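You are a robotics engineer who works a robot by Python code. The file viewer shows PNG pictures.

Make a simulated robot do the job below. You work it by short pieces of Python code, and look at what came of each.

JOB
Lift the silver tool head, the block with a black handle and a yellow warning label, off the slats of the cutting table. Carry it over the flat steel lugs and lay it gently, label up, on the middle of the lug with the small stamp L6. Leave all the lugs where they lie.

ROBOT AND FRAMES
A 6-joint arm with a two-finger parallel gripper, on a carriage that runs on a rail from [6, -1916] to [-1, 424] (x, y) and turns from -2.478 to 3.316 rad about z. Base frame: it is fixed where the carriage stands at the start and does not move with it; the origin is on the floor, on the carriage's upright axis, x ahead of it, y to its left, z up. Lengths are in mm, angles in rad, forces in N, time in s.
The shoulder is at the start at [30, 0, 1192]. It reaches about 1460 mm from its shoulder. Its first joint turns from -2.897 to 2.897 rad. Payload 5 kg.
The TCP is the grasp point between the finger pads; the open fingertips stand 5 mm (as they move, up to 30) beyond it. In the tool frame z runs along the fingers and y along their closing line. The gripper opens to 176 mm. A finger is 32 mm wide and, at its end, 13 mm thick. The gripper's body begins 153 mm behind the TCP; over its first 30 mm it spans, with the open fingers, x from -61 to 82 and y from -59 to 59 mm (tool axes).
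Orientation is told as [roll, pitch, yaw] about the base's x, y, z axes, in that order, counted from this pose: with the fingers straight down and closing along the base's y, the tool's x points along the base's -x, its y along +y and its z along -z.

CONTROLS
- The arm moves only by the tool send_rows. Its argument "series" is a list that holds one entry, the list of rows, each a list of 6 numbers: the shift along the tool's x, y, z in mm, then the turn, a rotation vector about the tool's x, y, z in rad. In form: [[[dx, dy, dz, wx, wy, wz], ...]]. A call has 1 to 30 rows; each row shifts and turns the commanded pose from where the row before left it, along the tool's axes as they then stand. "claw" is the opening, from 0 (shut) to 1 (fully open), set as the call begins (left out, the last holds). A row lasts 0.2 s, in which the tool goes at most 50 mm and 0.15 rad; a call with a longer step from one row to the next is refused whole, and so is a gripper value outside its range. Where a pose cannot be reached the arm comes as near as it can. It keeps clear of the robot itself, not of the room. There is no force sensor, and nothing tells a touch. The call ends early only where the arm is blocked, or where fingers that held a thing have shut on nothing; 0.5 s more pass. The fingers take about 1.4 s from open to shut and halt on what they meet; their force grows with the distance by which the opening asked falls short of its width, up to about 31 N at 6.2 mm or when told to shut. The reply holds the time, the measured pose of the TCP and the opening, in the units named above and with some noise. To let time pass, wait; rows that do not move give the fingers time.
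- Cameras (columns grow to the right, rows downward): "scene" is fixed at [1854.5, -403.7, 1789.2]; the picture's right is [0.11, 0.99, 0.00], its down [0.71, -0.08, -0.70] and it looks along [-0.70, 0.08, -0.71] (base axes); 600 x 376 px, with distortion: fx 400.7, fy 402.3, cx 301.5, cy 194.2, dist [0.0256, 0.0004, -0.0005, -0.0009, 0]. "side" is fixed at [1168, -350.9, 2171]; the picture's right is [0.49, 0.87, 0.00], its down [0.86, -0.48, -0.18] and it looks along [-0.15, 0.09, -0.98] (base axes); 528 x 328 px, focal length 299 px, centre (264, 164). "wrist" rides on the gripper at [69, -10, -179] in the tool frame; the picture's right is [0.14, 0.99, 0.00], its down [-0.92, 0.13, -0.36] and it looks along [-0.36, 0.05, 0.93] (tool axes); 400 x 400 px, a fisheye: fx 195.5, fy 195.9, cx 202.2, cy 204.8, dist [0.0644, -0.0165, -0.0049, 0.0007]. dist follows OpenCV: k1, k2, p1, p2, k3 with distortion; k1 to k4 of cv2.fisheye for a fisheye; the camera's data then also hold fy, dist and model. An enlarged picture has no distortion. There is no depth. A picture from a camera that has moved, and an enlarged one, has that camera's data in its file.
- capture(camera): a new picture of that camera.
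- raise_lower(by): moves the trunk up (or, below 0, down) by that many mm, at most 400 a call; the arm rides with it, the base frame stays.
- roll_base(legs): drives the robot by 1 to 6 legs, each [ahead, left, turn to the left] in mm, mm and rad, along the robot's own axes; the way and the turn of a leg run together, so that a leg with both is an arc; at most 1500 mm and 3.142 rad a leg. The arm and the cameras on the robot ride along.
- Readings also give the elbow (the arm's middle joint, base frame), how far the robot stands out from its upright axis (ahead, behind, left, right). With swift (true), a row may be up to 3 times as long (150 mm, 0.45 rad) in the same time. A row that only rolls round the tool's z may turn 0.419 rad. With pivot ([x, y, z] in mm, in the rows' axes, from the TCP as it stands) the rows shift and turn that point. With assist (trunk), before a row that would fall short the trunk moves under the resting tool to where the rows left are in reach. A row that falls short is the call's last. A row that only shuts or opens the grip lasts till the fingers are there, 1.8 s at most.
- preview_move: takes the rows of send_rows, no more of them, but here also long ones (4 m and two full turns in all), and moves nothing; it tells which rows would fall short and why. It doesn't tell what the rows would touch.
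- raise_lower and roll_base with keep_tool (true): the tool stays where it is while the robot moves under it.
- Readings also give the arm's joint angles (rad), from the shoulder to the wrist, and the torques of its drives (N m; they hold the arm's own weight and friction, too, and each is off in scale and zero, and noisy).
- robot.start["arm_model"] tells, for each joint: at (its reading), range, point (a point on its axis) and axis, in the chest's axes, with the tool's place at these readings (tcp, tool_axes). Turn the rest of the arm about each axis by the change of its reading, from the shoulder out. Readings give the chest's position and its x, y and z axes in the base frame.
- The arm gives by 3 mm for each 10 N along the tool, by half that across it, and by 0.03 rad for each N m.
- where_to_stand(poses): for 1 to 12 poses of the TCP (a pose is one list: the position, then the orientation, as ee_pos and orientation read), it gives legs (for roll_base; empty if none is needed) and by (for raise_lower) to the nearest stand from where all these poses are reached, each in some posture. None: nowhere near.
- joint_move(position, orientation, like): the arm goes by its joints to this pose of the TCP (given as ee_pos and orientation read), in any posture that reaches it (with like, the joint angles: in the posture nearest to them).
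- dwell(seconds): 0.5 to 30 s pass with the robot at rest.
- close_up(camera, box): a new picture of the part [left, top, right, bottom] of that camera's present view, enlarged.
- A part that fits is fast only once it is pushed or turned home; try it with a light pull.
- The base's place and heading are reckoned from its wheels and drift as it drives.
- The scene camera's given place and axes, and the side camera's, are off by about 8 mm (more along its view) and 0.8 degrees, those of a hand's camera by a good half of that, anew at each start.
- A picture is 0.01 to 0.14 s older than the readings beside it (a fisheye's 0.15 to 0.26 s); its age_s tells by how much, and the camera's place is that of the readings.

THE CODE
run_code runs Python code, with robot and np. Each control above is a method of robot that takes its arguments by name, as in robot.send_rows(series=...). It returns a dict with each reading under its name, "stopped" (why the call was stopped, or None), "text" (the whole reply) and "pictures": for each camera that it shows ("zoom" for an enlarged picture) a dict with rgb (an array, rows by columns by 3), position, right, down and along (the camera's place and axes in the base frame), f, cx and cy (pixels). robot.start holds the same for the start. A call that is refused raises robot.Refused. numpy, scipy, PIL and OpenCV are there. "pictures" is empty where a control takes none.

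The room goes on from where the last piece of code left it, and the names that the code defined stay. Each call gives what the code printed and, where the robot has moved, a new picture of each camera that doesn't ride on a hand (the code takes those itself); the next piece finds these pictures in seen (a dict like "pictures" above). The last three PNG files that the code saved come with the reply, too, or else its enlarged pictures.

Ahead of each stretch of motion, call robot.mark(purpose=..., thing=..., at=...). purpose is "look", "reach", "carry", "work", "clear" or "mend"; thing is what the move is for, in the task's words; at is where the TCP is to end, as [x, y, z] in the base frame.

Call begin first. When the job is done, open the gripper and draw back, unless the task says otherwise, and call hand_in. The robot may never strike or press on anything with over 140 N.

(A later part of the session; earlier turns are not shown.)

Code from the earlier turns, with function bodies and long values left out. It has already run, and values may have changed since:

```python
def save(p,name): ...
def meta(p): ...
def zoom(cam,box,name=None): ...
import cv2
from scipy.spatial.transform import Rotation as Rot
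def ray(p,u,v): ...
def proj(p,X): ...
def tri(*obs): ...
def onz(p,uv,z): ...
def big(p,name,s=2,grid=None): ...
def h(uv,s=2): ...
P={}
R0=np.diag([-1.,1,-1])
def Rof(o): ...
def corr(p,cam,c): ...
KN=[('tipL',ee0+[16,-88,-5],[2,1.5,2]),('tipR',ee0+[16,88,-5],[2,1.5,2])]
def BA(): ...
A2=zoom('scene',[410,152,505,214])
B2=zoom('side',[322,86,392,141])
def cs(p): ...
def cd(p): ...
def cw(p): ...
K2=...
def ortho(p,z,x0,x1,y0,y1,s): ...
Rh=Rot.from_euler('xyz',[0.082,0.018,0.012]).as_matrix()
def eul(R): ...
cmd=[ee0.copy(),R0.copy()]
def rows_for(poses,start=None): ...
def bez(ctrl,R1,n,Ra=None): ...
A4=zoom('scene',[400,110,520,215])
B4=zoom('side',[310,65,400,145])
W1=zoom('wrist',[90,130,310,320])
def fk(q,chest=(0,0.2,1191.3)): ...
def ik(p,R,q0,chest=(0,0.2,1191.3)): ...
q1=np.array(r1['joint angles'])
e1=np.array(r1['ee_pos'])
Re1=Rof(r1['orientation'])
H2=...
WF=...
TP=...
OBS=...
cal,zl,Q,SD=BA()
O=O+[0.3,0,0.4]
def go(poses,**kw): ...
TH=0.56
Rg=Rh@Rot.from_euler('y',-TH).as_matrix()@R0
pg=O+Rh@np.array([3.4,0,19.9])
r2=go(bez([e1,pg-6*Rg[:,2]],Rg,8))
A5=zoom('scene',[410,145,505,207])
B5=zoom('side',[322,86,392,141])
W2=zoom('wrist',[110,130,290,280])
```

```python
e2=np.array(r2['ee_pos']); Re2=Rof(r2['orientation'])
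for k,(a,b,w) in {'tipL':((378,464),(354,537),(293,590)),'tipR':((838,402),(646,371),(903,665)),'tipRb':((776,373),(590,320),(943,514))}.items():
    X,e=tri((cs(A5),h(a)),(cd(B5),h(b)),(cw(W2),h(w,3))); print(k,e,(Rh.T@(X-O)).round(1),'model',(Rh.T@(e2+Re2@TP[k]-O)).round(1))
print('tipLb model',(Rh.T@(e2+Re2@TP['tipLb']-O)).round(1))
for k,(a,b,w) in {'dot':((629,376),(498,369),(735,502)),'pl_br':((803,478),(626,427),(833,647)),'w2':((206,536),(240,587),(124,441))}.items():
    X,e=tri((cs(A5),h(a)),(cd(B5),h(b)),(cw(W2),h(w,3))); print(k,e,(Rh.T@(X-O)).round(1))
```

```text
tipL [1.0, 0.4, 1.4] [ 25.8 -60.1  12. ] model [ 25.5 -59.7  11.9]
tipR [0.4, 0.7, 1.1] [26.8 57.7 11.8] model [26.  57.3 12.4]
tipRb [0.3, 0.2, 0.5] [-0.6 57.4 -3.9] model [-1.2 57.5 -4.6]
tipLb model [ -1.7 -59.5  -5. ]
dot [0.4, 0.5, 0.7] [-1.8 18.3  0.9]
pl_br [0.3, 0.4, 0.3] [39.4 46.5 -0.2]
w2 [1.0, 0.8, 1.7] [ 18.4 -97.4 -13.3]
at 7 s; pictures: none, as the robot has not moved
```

```python
p3=cmd[0]+Rh@np.array([4.5,1.1,-4.8])
r3=go(bez([cmd[0],p3],Rg,2))
r4=go([(p3,Rg)],claw=0.0)
A5=zoom('scene',[410,145,505,207]); B5=zoom('side',[322,86,392,141]); W3=zoom('wrist',[110,130,290,280])
big(A5,'A4.png');big(B5,'B4.png');big(W3,'W1.png',3)
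```

```text
time_s: 7.7
ee_pos: [996.1, 170.4, 969.1]
orientation: [0.097, -0.537, -0.043]
opening: 116.1
joint angles: [-0.18, 0.805, 0.0, 1.719, -0.234, 0.077, 0.428]
joint torques: [1.57, -66.59, 2.67, -18.85, -0.89, -2.27, -0.86]
elbow: [523.6, 89.3, 1612.5]
joints allow a turn about the tool's z of: [2.618, -3.665]
trunk travel left (down, up): [-159.0, 191.0]
robot x, y, heading: [3.2, 2.2, -0.001]
stands out: [1022.0, 247.0, 654.0, 2146.0]
chest position: [-0.2, 0.1, 1191.3]
chest axes: [[1.0, 0.0, 0.0002], [0.0, 1.0, 0.0001], [-0.0002, -0.0001, 1.0]]
stopped None cmd [997.9 171.2 970. ] [ 0.096 -0.54  -0.039]
time_s: 9.1
ee_pos: [995.2, 168.8, 969.9]
orientation: [0.098, -0.538, -0.041]
opening: 95.0
joint angles: [-0.18, 0.803, 0.0, 1.721, -0.25, 0.075, 0.44]
joint torques: [-1.3, -65.21, 2.89, -17.49, 0.08, -2.41, -1.5]
elbow: [520.0, 87.0, 1613.7]
joints allow a turn about the tool's z of: [2.618, -3.665]
trunk travel left (down, up): [-159.0, 191.0]
robot x, y, heading: [3.2, 2.2, -0.001]
stands out: [1024.0, 247.0, 655.0, 2146.0]
chest position: [-0.1, 0.1, 1191.3]
chest axes: [[1.0, -0.0002, 0.0001], [0.0002, 1.0, 0.0001], [-0.0001, -0.0001, 1.0]]
stopped None cmd [997.9 171.2 970. ] [ 0.096 -0.54  -0.039]
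at 9 s; pictures: scene, side, A4.png, B4.png, W1.png
```

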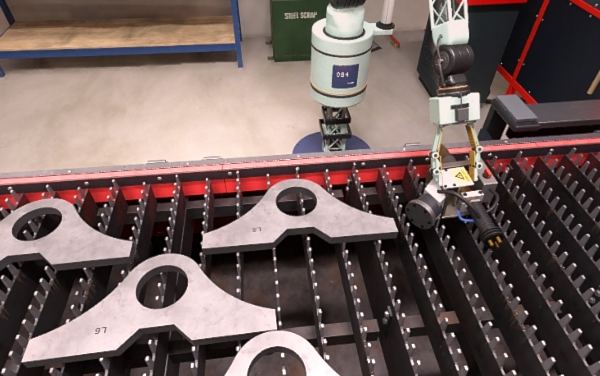

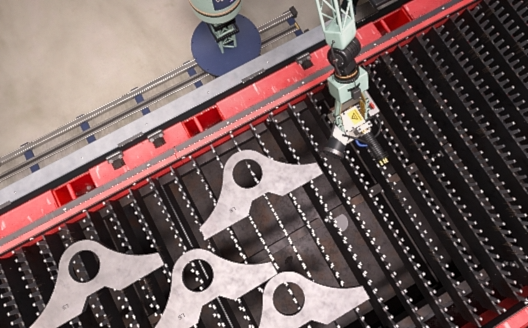

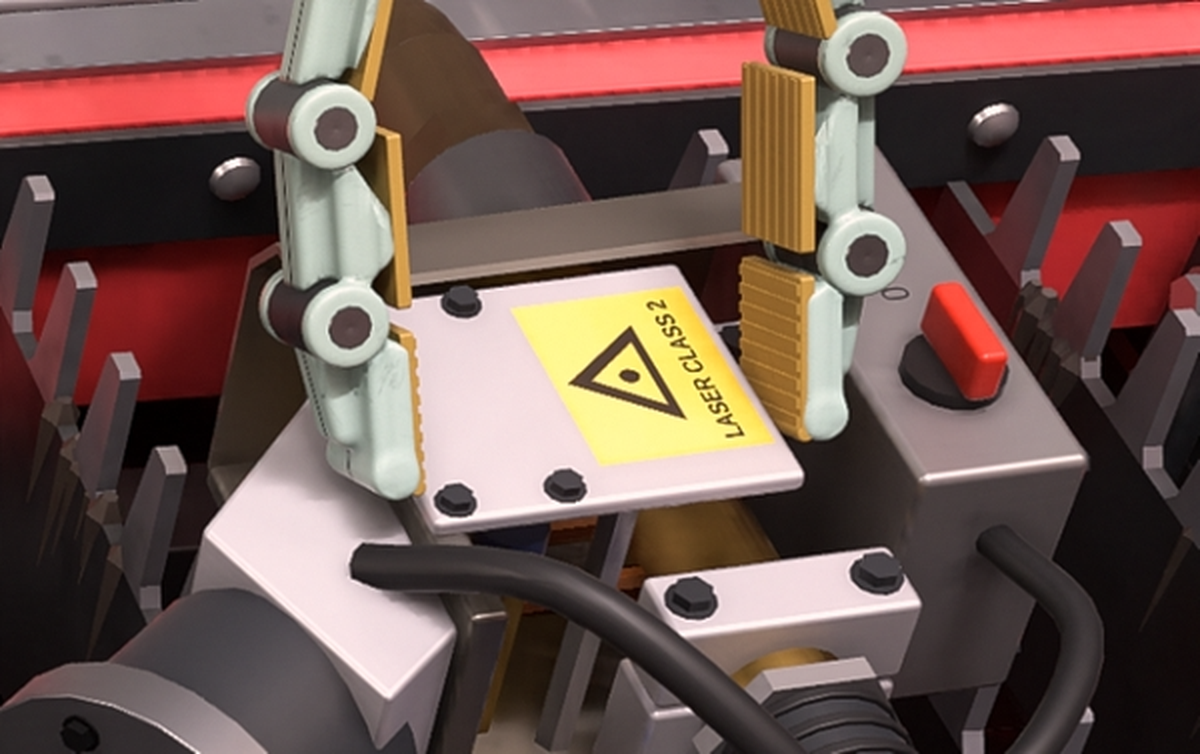

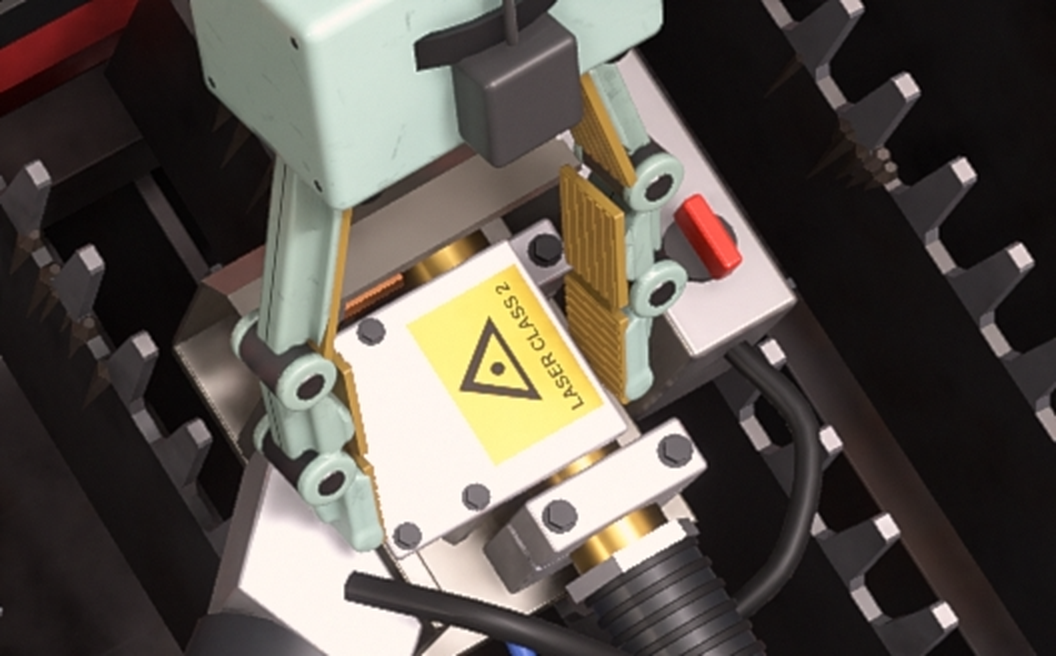

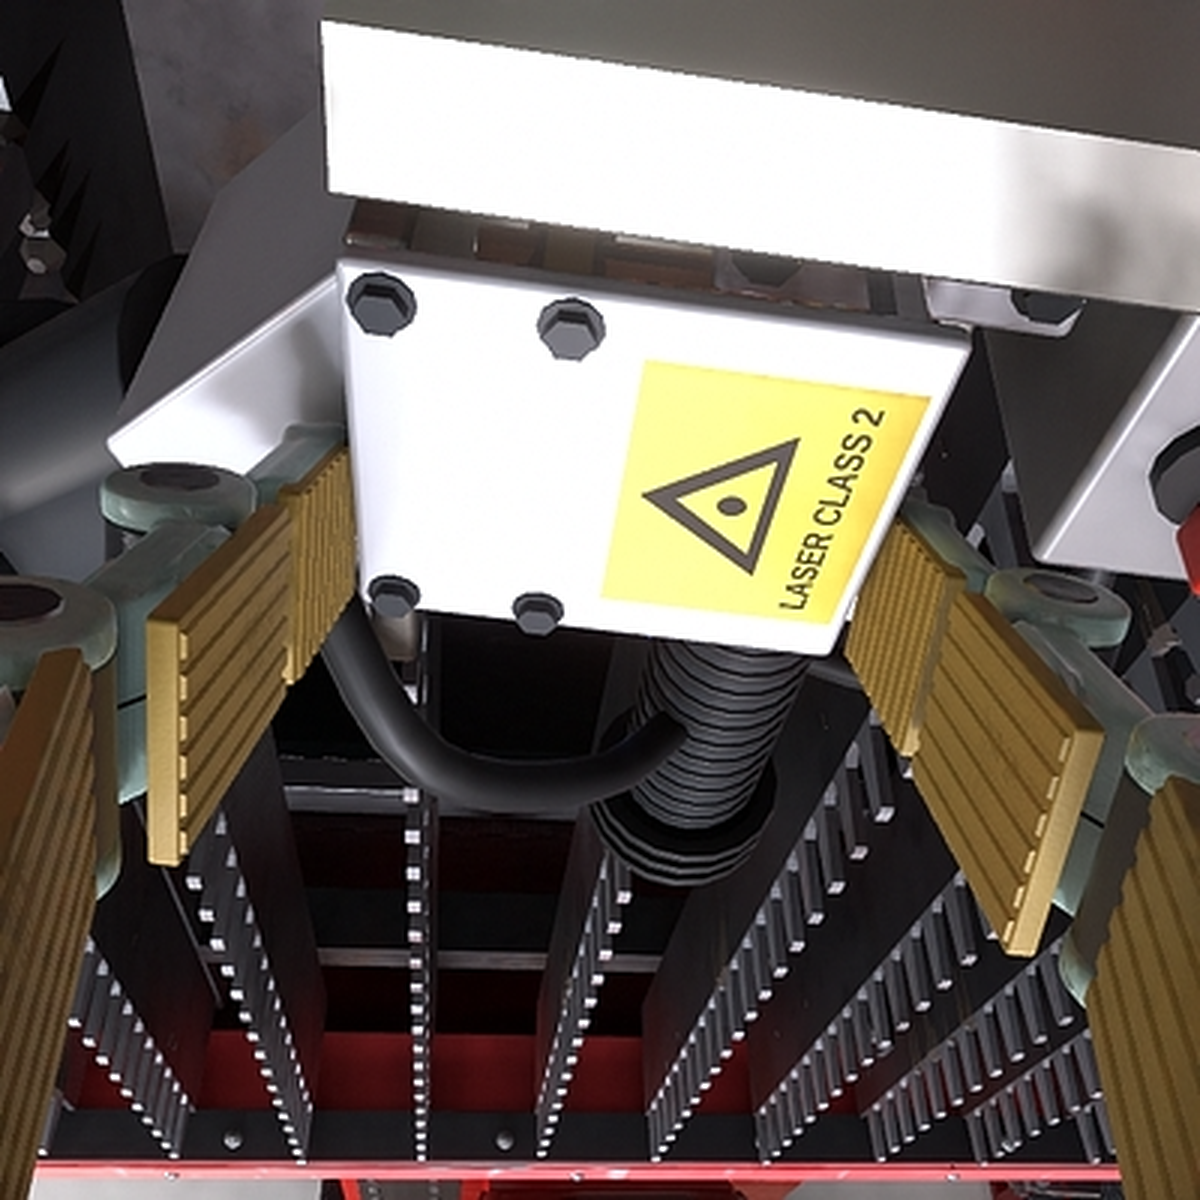

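```python
robot.mark(purpose='carry',thing='silver tool head',at=[1295.,-705.,1003.])
r5=go(bez([cmd[0],cmd[0]+[0,0,18]],Rg,5))
A6=zoom('scene',[400,138,512,255]); W4=zoom('wrist',[110,130,290,280])
big(A6,'A4.png');big(W4,'W1.png',3)
```

```text
time_s: 10.6
ee_pos: [997.6, 171.3, 978.0]
orientation: [0.096, -0.537, -0.04]
opening: 95.0
joint angles: [-0.18, 0.792, 0.0, 1.716, -0.185, 0.091, 0.37]
joint torques: [0.88, -91.52, 2.67, -33.51, 1.51, -6.04, -2.33]
elbow: [514.2, 88.8, 1615.5]
joints allow a turn about the tool's z of: [2.618, -3.491]
trunk travel left (down, up): [-159.0, 191.0]
robot x, y, heading: [3.2, 2.1, -0.001]
stands out: [1026.0, 247.0, 655.0, 2146.0]
chest position: [0.7, 0.9, 1192.5]
chest axes: [[1.0, -0.0001, -0.0009], [0.0001, 1.0, -0.0002], [0.0009, 0.0002, 1.0]]
stopped None cmd [997.9 171.2 988. ] [ 0.096 -0.54  -0.039]
at 11 s; pictures: scene, side, A4.png, W1.png
```

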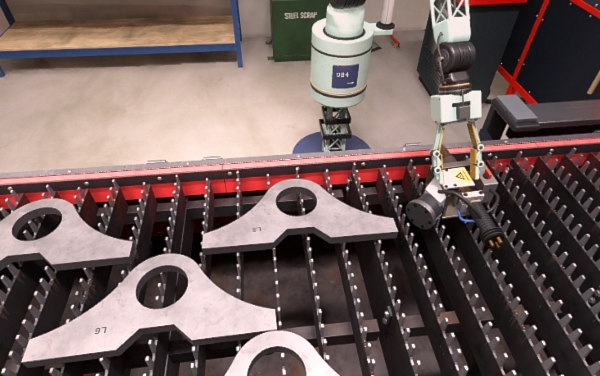

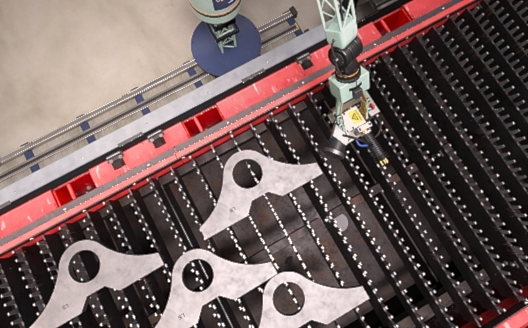

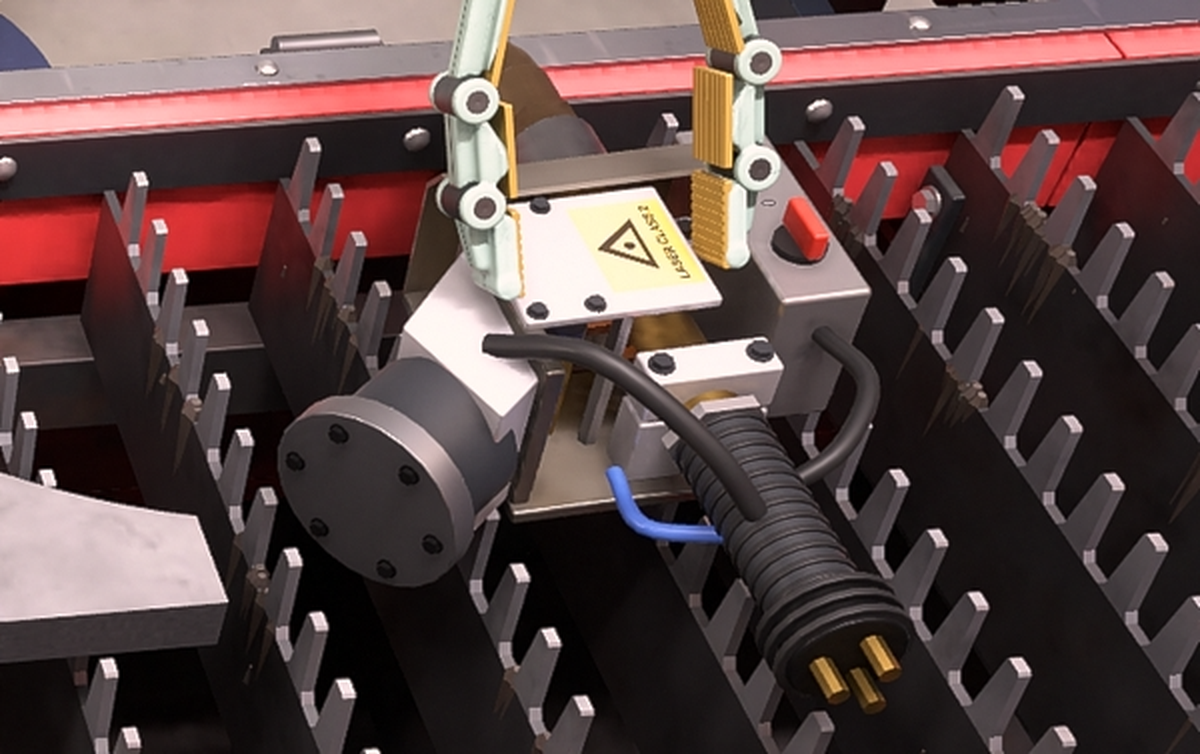

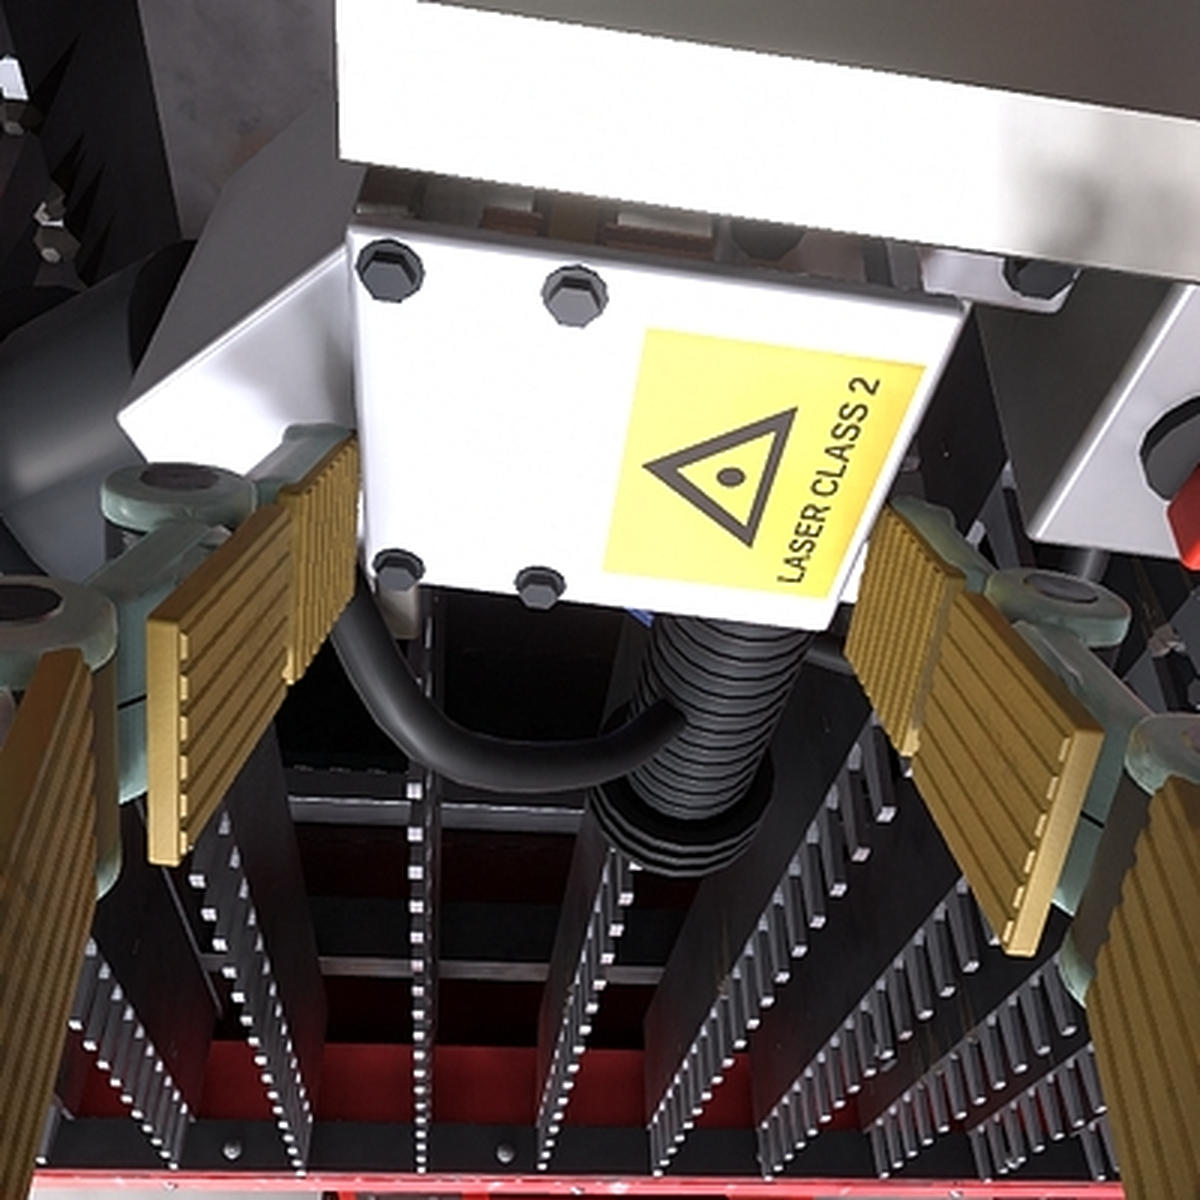

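```python
for i in range(4):
    c=robot.capture(camera='wrist'); print({k:c.get(k) for k in ('time_s','ee_pos','opening','joint torques')})
d=robot.dwell(seconds=0.5); print(d['text'])
A7=zoom('scene',[410,145,505,207]); B7=zoom('side',[322,86,392,141]); W5=zoom('wrist',[110,130,290,280])
big(A7,'A4.png');big(B7,'B4.png');big(W5,'W1.png',3)
```

```text
{'time_s': None, 'ee_pos': None, 'opening': None, 'joint torques': None}
{'time_s': None, 'ee_pos': None, 'opening': None, 'joint torques': None}
{'time_s': None, 'ee_pos': None, 'opening': None, 'joint torques': None}
{'time_s': None, 'ee_pos': None, 'opening': None, 'joint torques': None}
time_s: 11.1
ee_pos: [997.8, 169.9, 978.4]
orientation: [0.095, -0.539, -0.034]
opening: 95.0
joint angles: [-0.18, 0.792, 0.0, 1.716, -0.185, 0.089, 0.367]
joint torques: [0.94, -92.25, 3.0, -32.64, -1.48, -7.19, -0.34]
elbow: [514.2, 88.8, 1615.5]
trunk travel left (down, up): [-159.0, 191.0]
robot x, y, heading: [3.2, 2.2, -0.001]
stands out: [1027.0, 247.0, 654.0, 2146.0]
chest position: [0.8, 0.8, 1192.4]
chest axes: [[1.0, 0.0, -0.0009], [0.0, 1.0, -0.0001], [0.0009, 0.0001, 1.0]]
at 11 s; pictures: scene, side, A4.png, B4.png, W1.png
```

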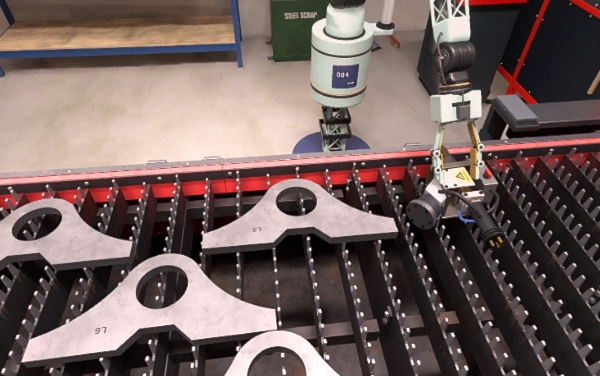

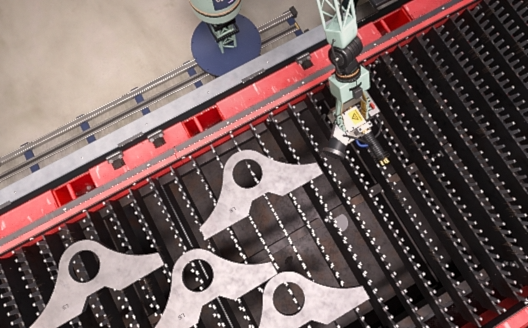

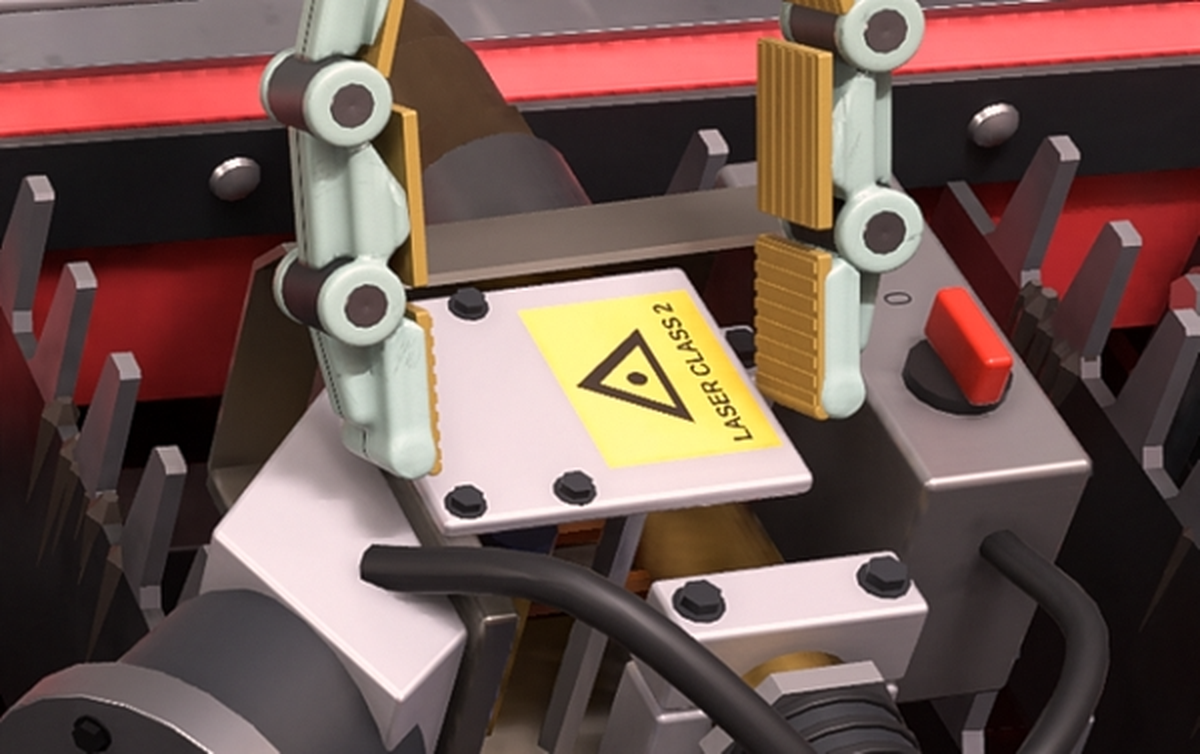

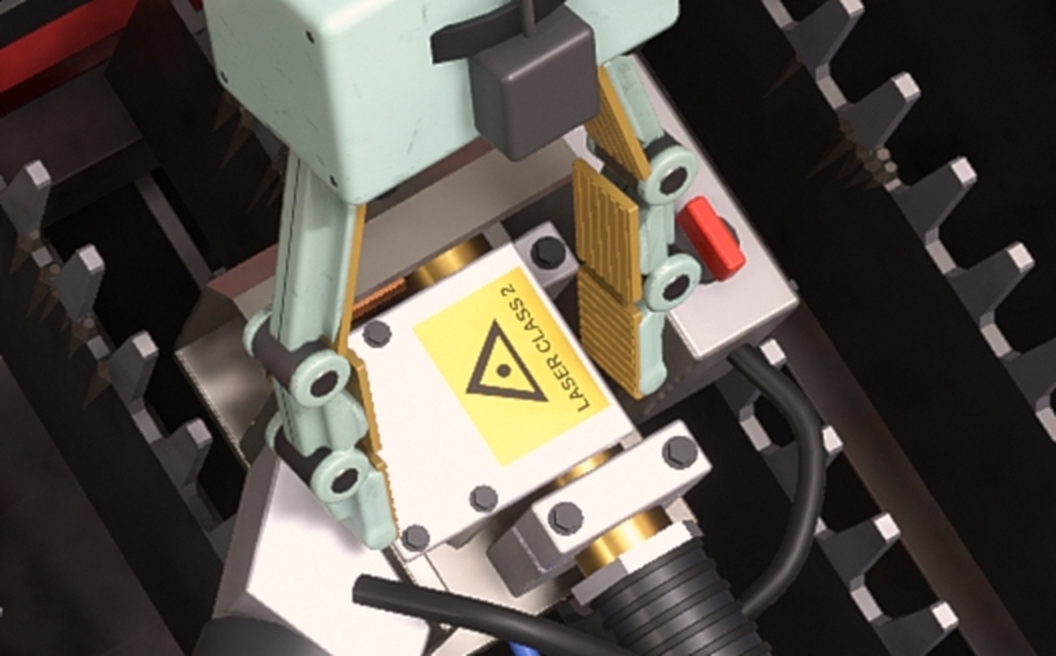

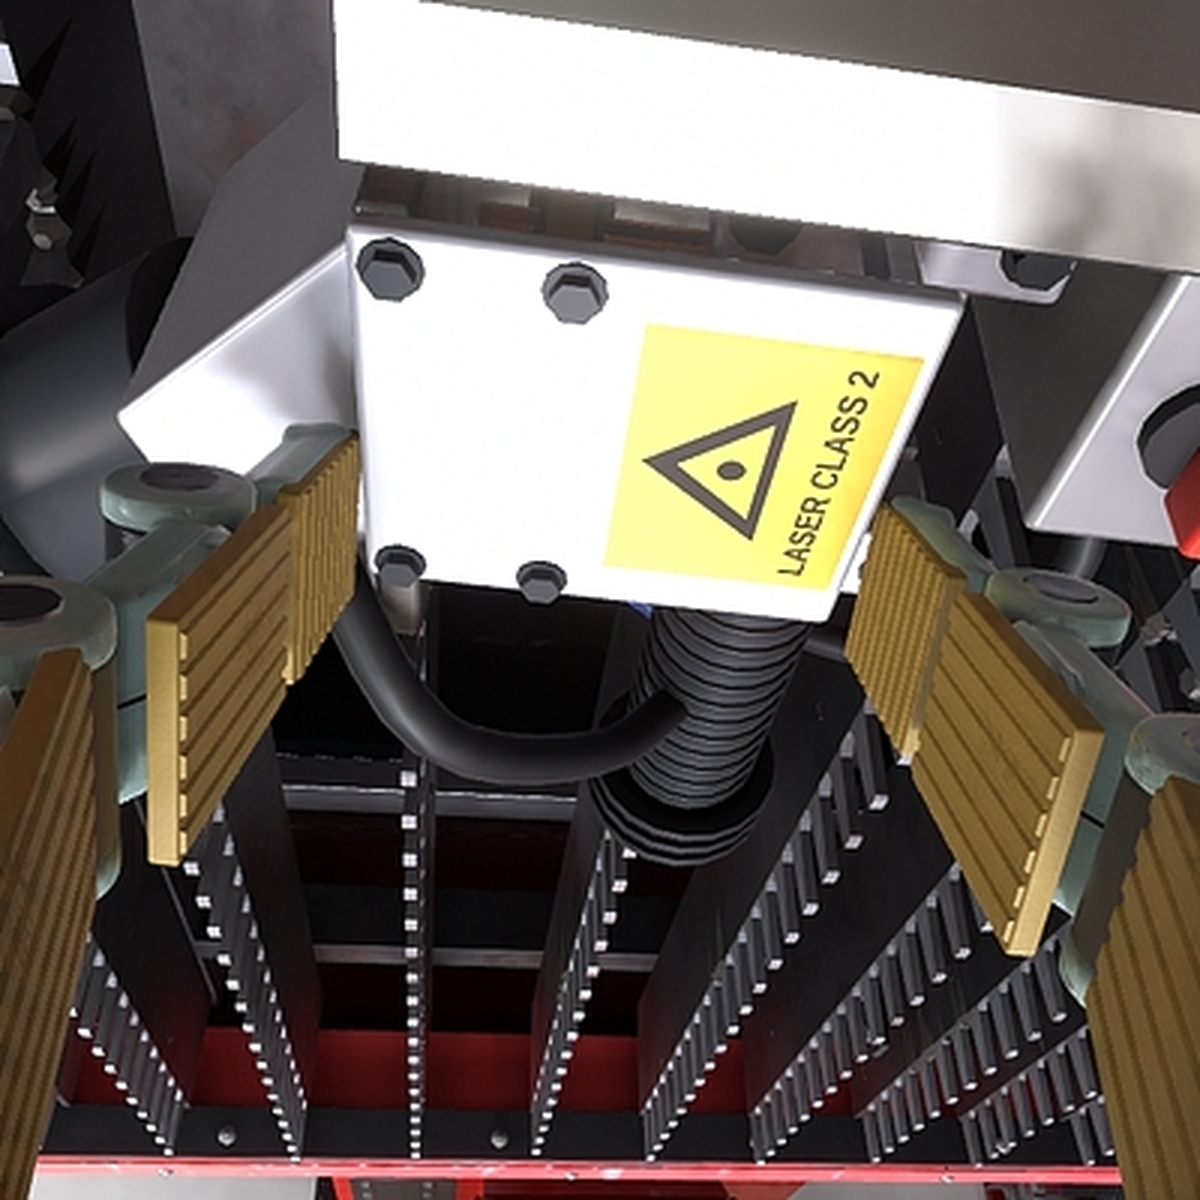

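```python
def track(p0,p1,pts,win=21):
    g0=cv2.cvtColor(p0['rgb'],cv2.COLOR_RGB2GRAY); g1=cv2.cvtColor(p1['rgb'],cv2.COLOR_RGB2GRAY)
    a=np.array(pts,'f4').reshape(-1,1,2)
    b,st,_=cv2.calcOpticalFlowPyrLK(g0,g1,a,None,winSize=(win,win),maxLevel=1)
    return b.reshape(-1,2)
TR={'dot':((629,376),(498,369)),'s2':((461,301),(371,331)),'s3':((456,500),(407,536)),'s4':((565,485),(477,496)),'c1':((692,597),(560,516)),'c2':((877,572),(675,449)),'bx_br':((1086,460),(795,298)),'bx_bl':((922,479),(692,356)),'w2':((206,536),(240,587)),'sw2':((990,359),(728,266))}
ua=[h(v[0]) for v in TR.values()]; ub=[h(v[1]) for v in TR.values()]
va=track(A5,A7,ua); vb=track(B5,B7,ub,15)
X0=np.array([tri((cs(A5),a),(cd(B5),b))[0] for a,b in zip(ua,ub)]); X1=np.array([tri((cs(A7),a),(cd(B7),b))[0] for a,b in zip(va,vb)])
for k,a,b in zip(TR,X0,X1): print(k,a,(b-a).round(1))
def kabsch(X0,X1):
    R=Rot.align_vectors(X1-X1.mean(0),X0-X0.mean(0))[0]; return R.as_matrix(),X1.mean(0)-R.apply(X0.mean(0))
R,t=kabsch(X0,X1); print(Rot.from_matrix(R).as_rotvec())
for p in ([915,229,847],[1055,229,847],[1000,124,847]): print(p,(R@p+t-p).round(1))
Z1=zoom('scene',[415,195,480,236]); big(Z1,'Z1.png')
Wf=robot.capture(camera='wrist')['pictures']['wrist']; big(Wf,'Wf.png',3)
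Z2=zoom('wrist',[130,60,330,190]); big(Z2,'Z2.png',3)
```

```text
dot [991.2 189.9 953.1] [1.7 1.2 0.6]
s2 [957.1 158.6 951.6] [1.9 0.9 0.9]
s3 [1027.3  131.1  949.5] [2.3 1.4 1.4]
s4 [1027.1  159.2  951.6] [1.9 1.5 1. ]
c1 [1045.1  192.1  926.6] [1.8 1.3 0.5]
c2 [1044.3  240.2  929.7] [ 1.3  1.3 -0.3]
bx_br [1018.3  304.8  937.8] [ 0.8  1.  -1.3]
bx_bl [1018.5  261.6  935.5] [ 1.1  1.1 -0.6]
w2 [1011.9   77.1  927.6] [2.6 1.  2.2]
sw2 [999.2 280.4 957.5] [ 1.   1.2 -1. ]
[-0.01552097 -0.00082813  0.00815784]
[915, 229, 847] [ 1.5 -1.1 -0.2]
[1055, 229, 847] [ 1.5  0.  -0.1]
[1000, 124, 847] [ 2.3 -0.4  1.5]
at 11 s; pictures: Z1.png, Wf.png, Z2.png
```

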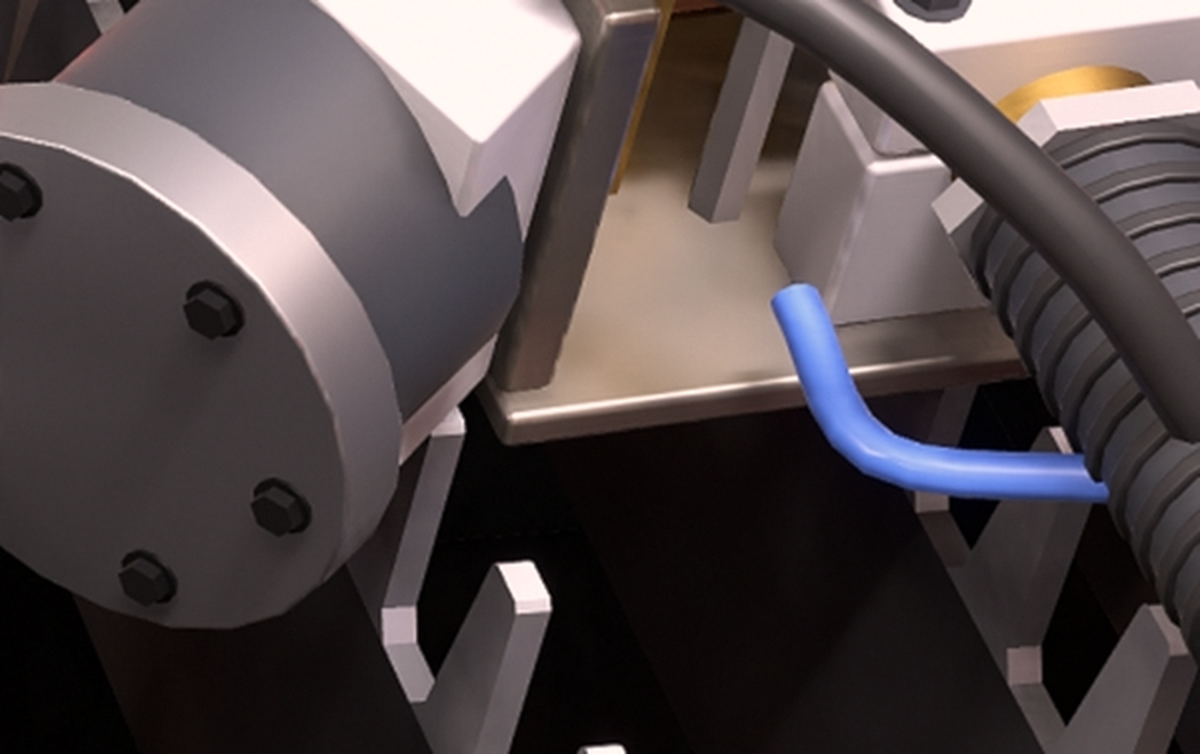

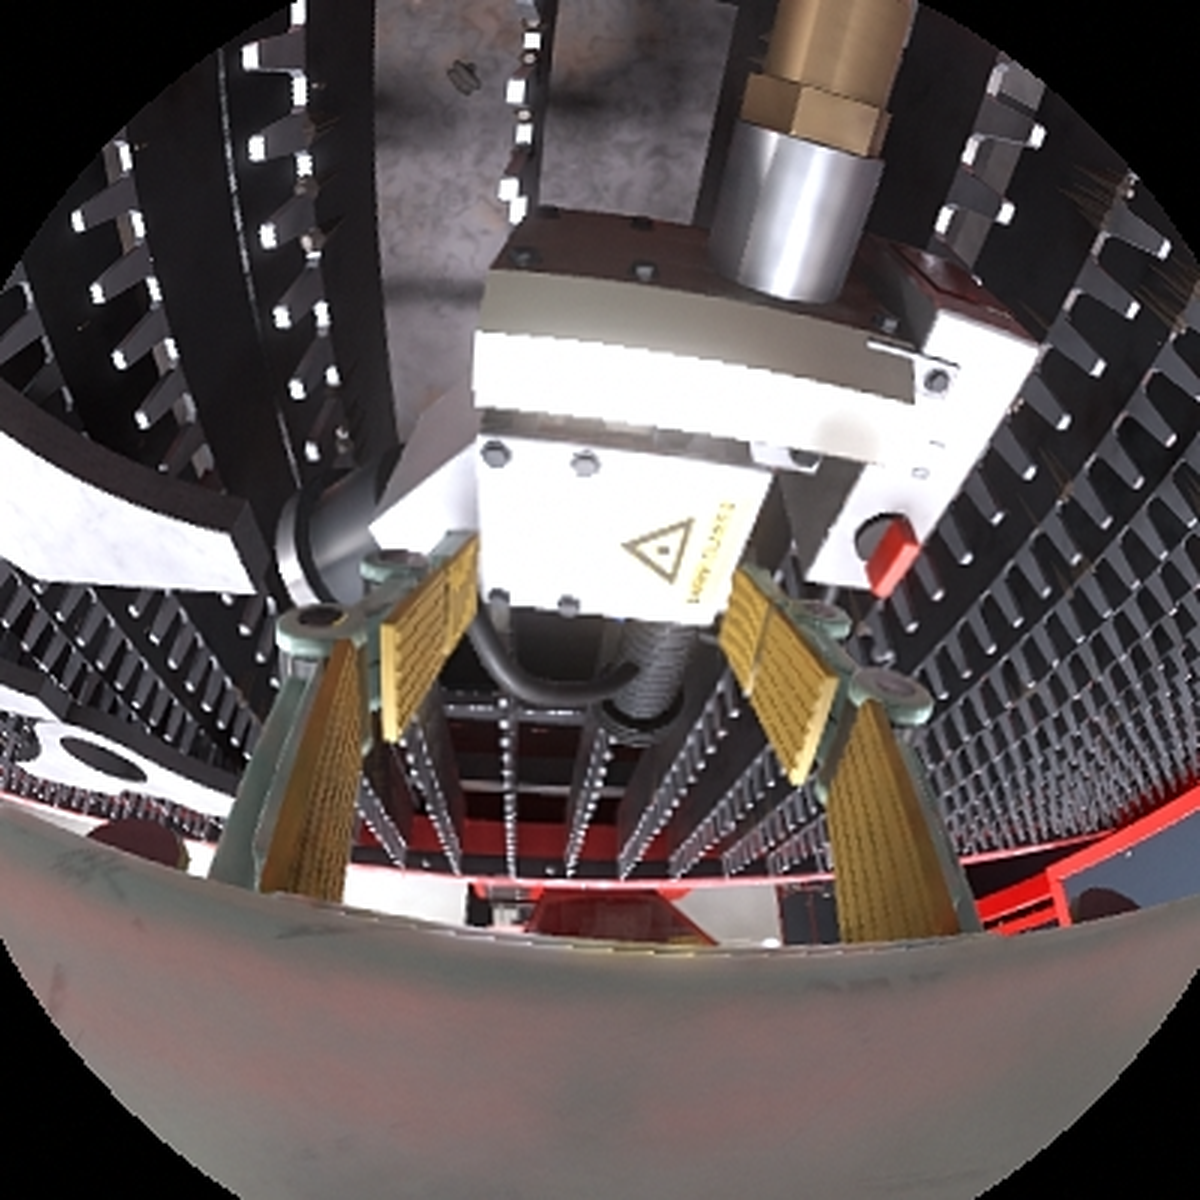

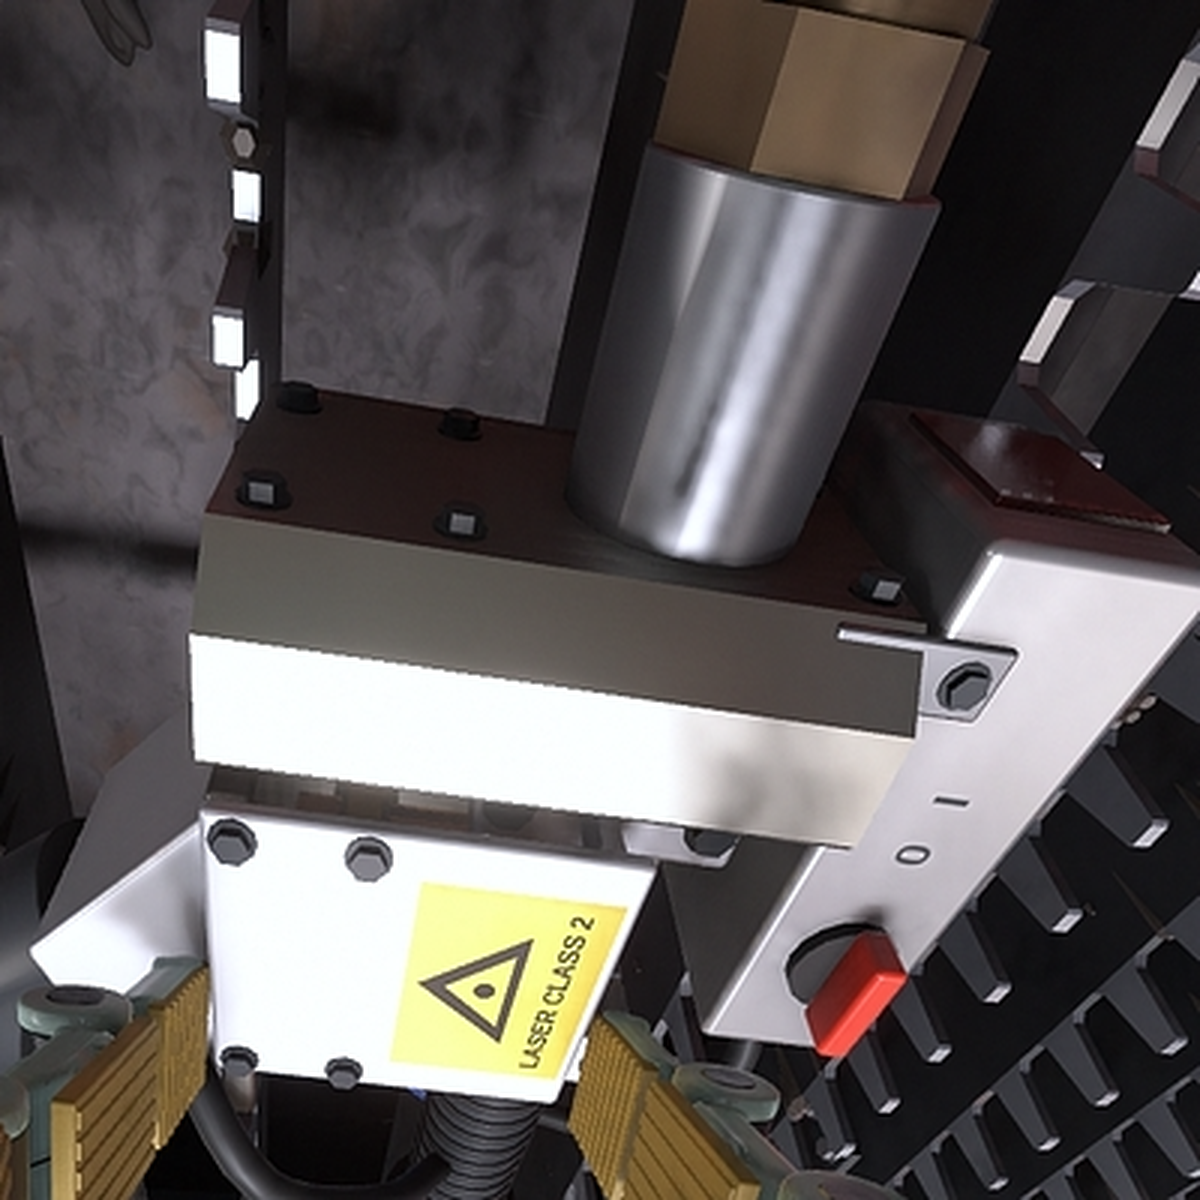

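```python
r6=go([(cmd[0]+[0,0,0.5*i],Rg) for i in range(1,7)])
A8=zoom('scene',[410,145,505,207]); B8=zoom('side',[322,86,392,141]); W6=zoom('wrist',[110,130,290,280])
def shift(Aa,Ba,Ab,Bb,ua,ub):
    va=track(Aa,Ab,ua); vb=track(Ba,Bb,ub,15)
    X0=np.array([tri((cs(Aa),a),(cd(Ba),b))[0] for a,b in zip(ua,ub)]); X1=np.array([tri((cs(Ab),a),(cd(Bb),b))[0] for a,b in zip(va,vb)])
    R,t=kabsch(X0,X1); print('rot',Rot.from_matrix(R).as_rotvec().round(4),'res',np.abs(X0@R.T+t-X1).max().round(1))
    for p in ([915,229,847],[1055,229,847],[1000,124,847],[997,171,947]): print(p,(R@p+t-p).round(1))
    return va,vb,R,t
va8,vb8,_,_=shift(A7,B7,A8,B8,va,vb)
big(A8,'A4.png');big(W6,'W1.png',3)
```

```text
time_s: 12.4
ee_pos: [1000.3, 170.2, 982.3]
orientation: [0.092, -0.537, -0.035]
opening: 95.0
joint angles: [-0.182, 0.791, 0.0, 1.707, -0.19, 0.101, 0.375]
joint torques: [1.19, -92.95, 2.75, -33.37, -0.85, -7.59, -0.82]
elbow: [517.2, 88.7, 1615.0]
joints allow a turn about the tool's z of: [2.618, -3.491]
trunk travel left (down, up): [-159.0, 191.0]
robot x, y, heading: [3.2, 2.2, -0.001]
stands out: [1028.0, 247.0, 654.0, 2146.0]
chest position: [0.9, 0.9, 1192.4]
chest axes: [[1.0, 0.0, -0.001], [0.0, 1.0, -0.0002], [0.001, 0.0002, 1.0]]
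stopped None cmd [997.9 171.2 991. ] [ 0.096 -0.54  -0.039]
rot [-0.0095  0.0127  0.0025] res 0.1
[915, 229, 847] [-0.  -0.3  1.6]
[1055, 229, 847] [-0.1 -0.  -0.2]
[1000, 124, 847] [ 0.2 -0.1  1.5]
[997, 171, 947] [1.4 0.8 1.1]
at 12 s; pictures: scene, side, A4.png, W1.png
```

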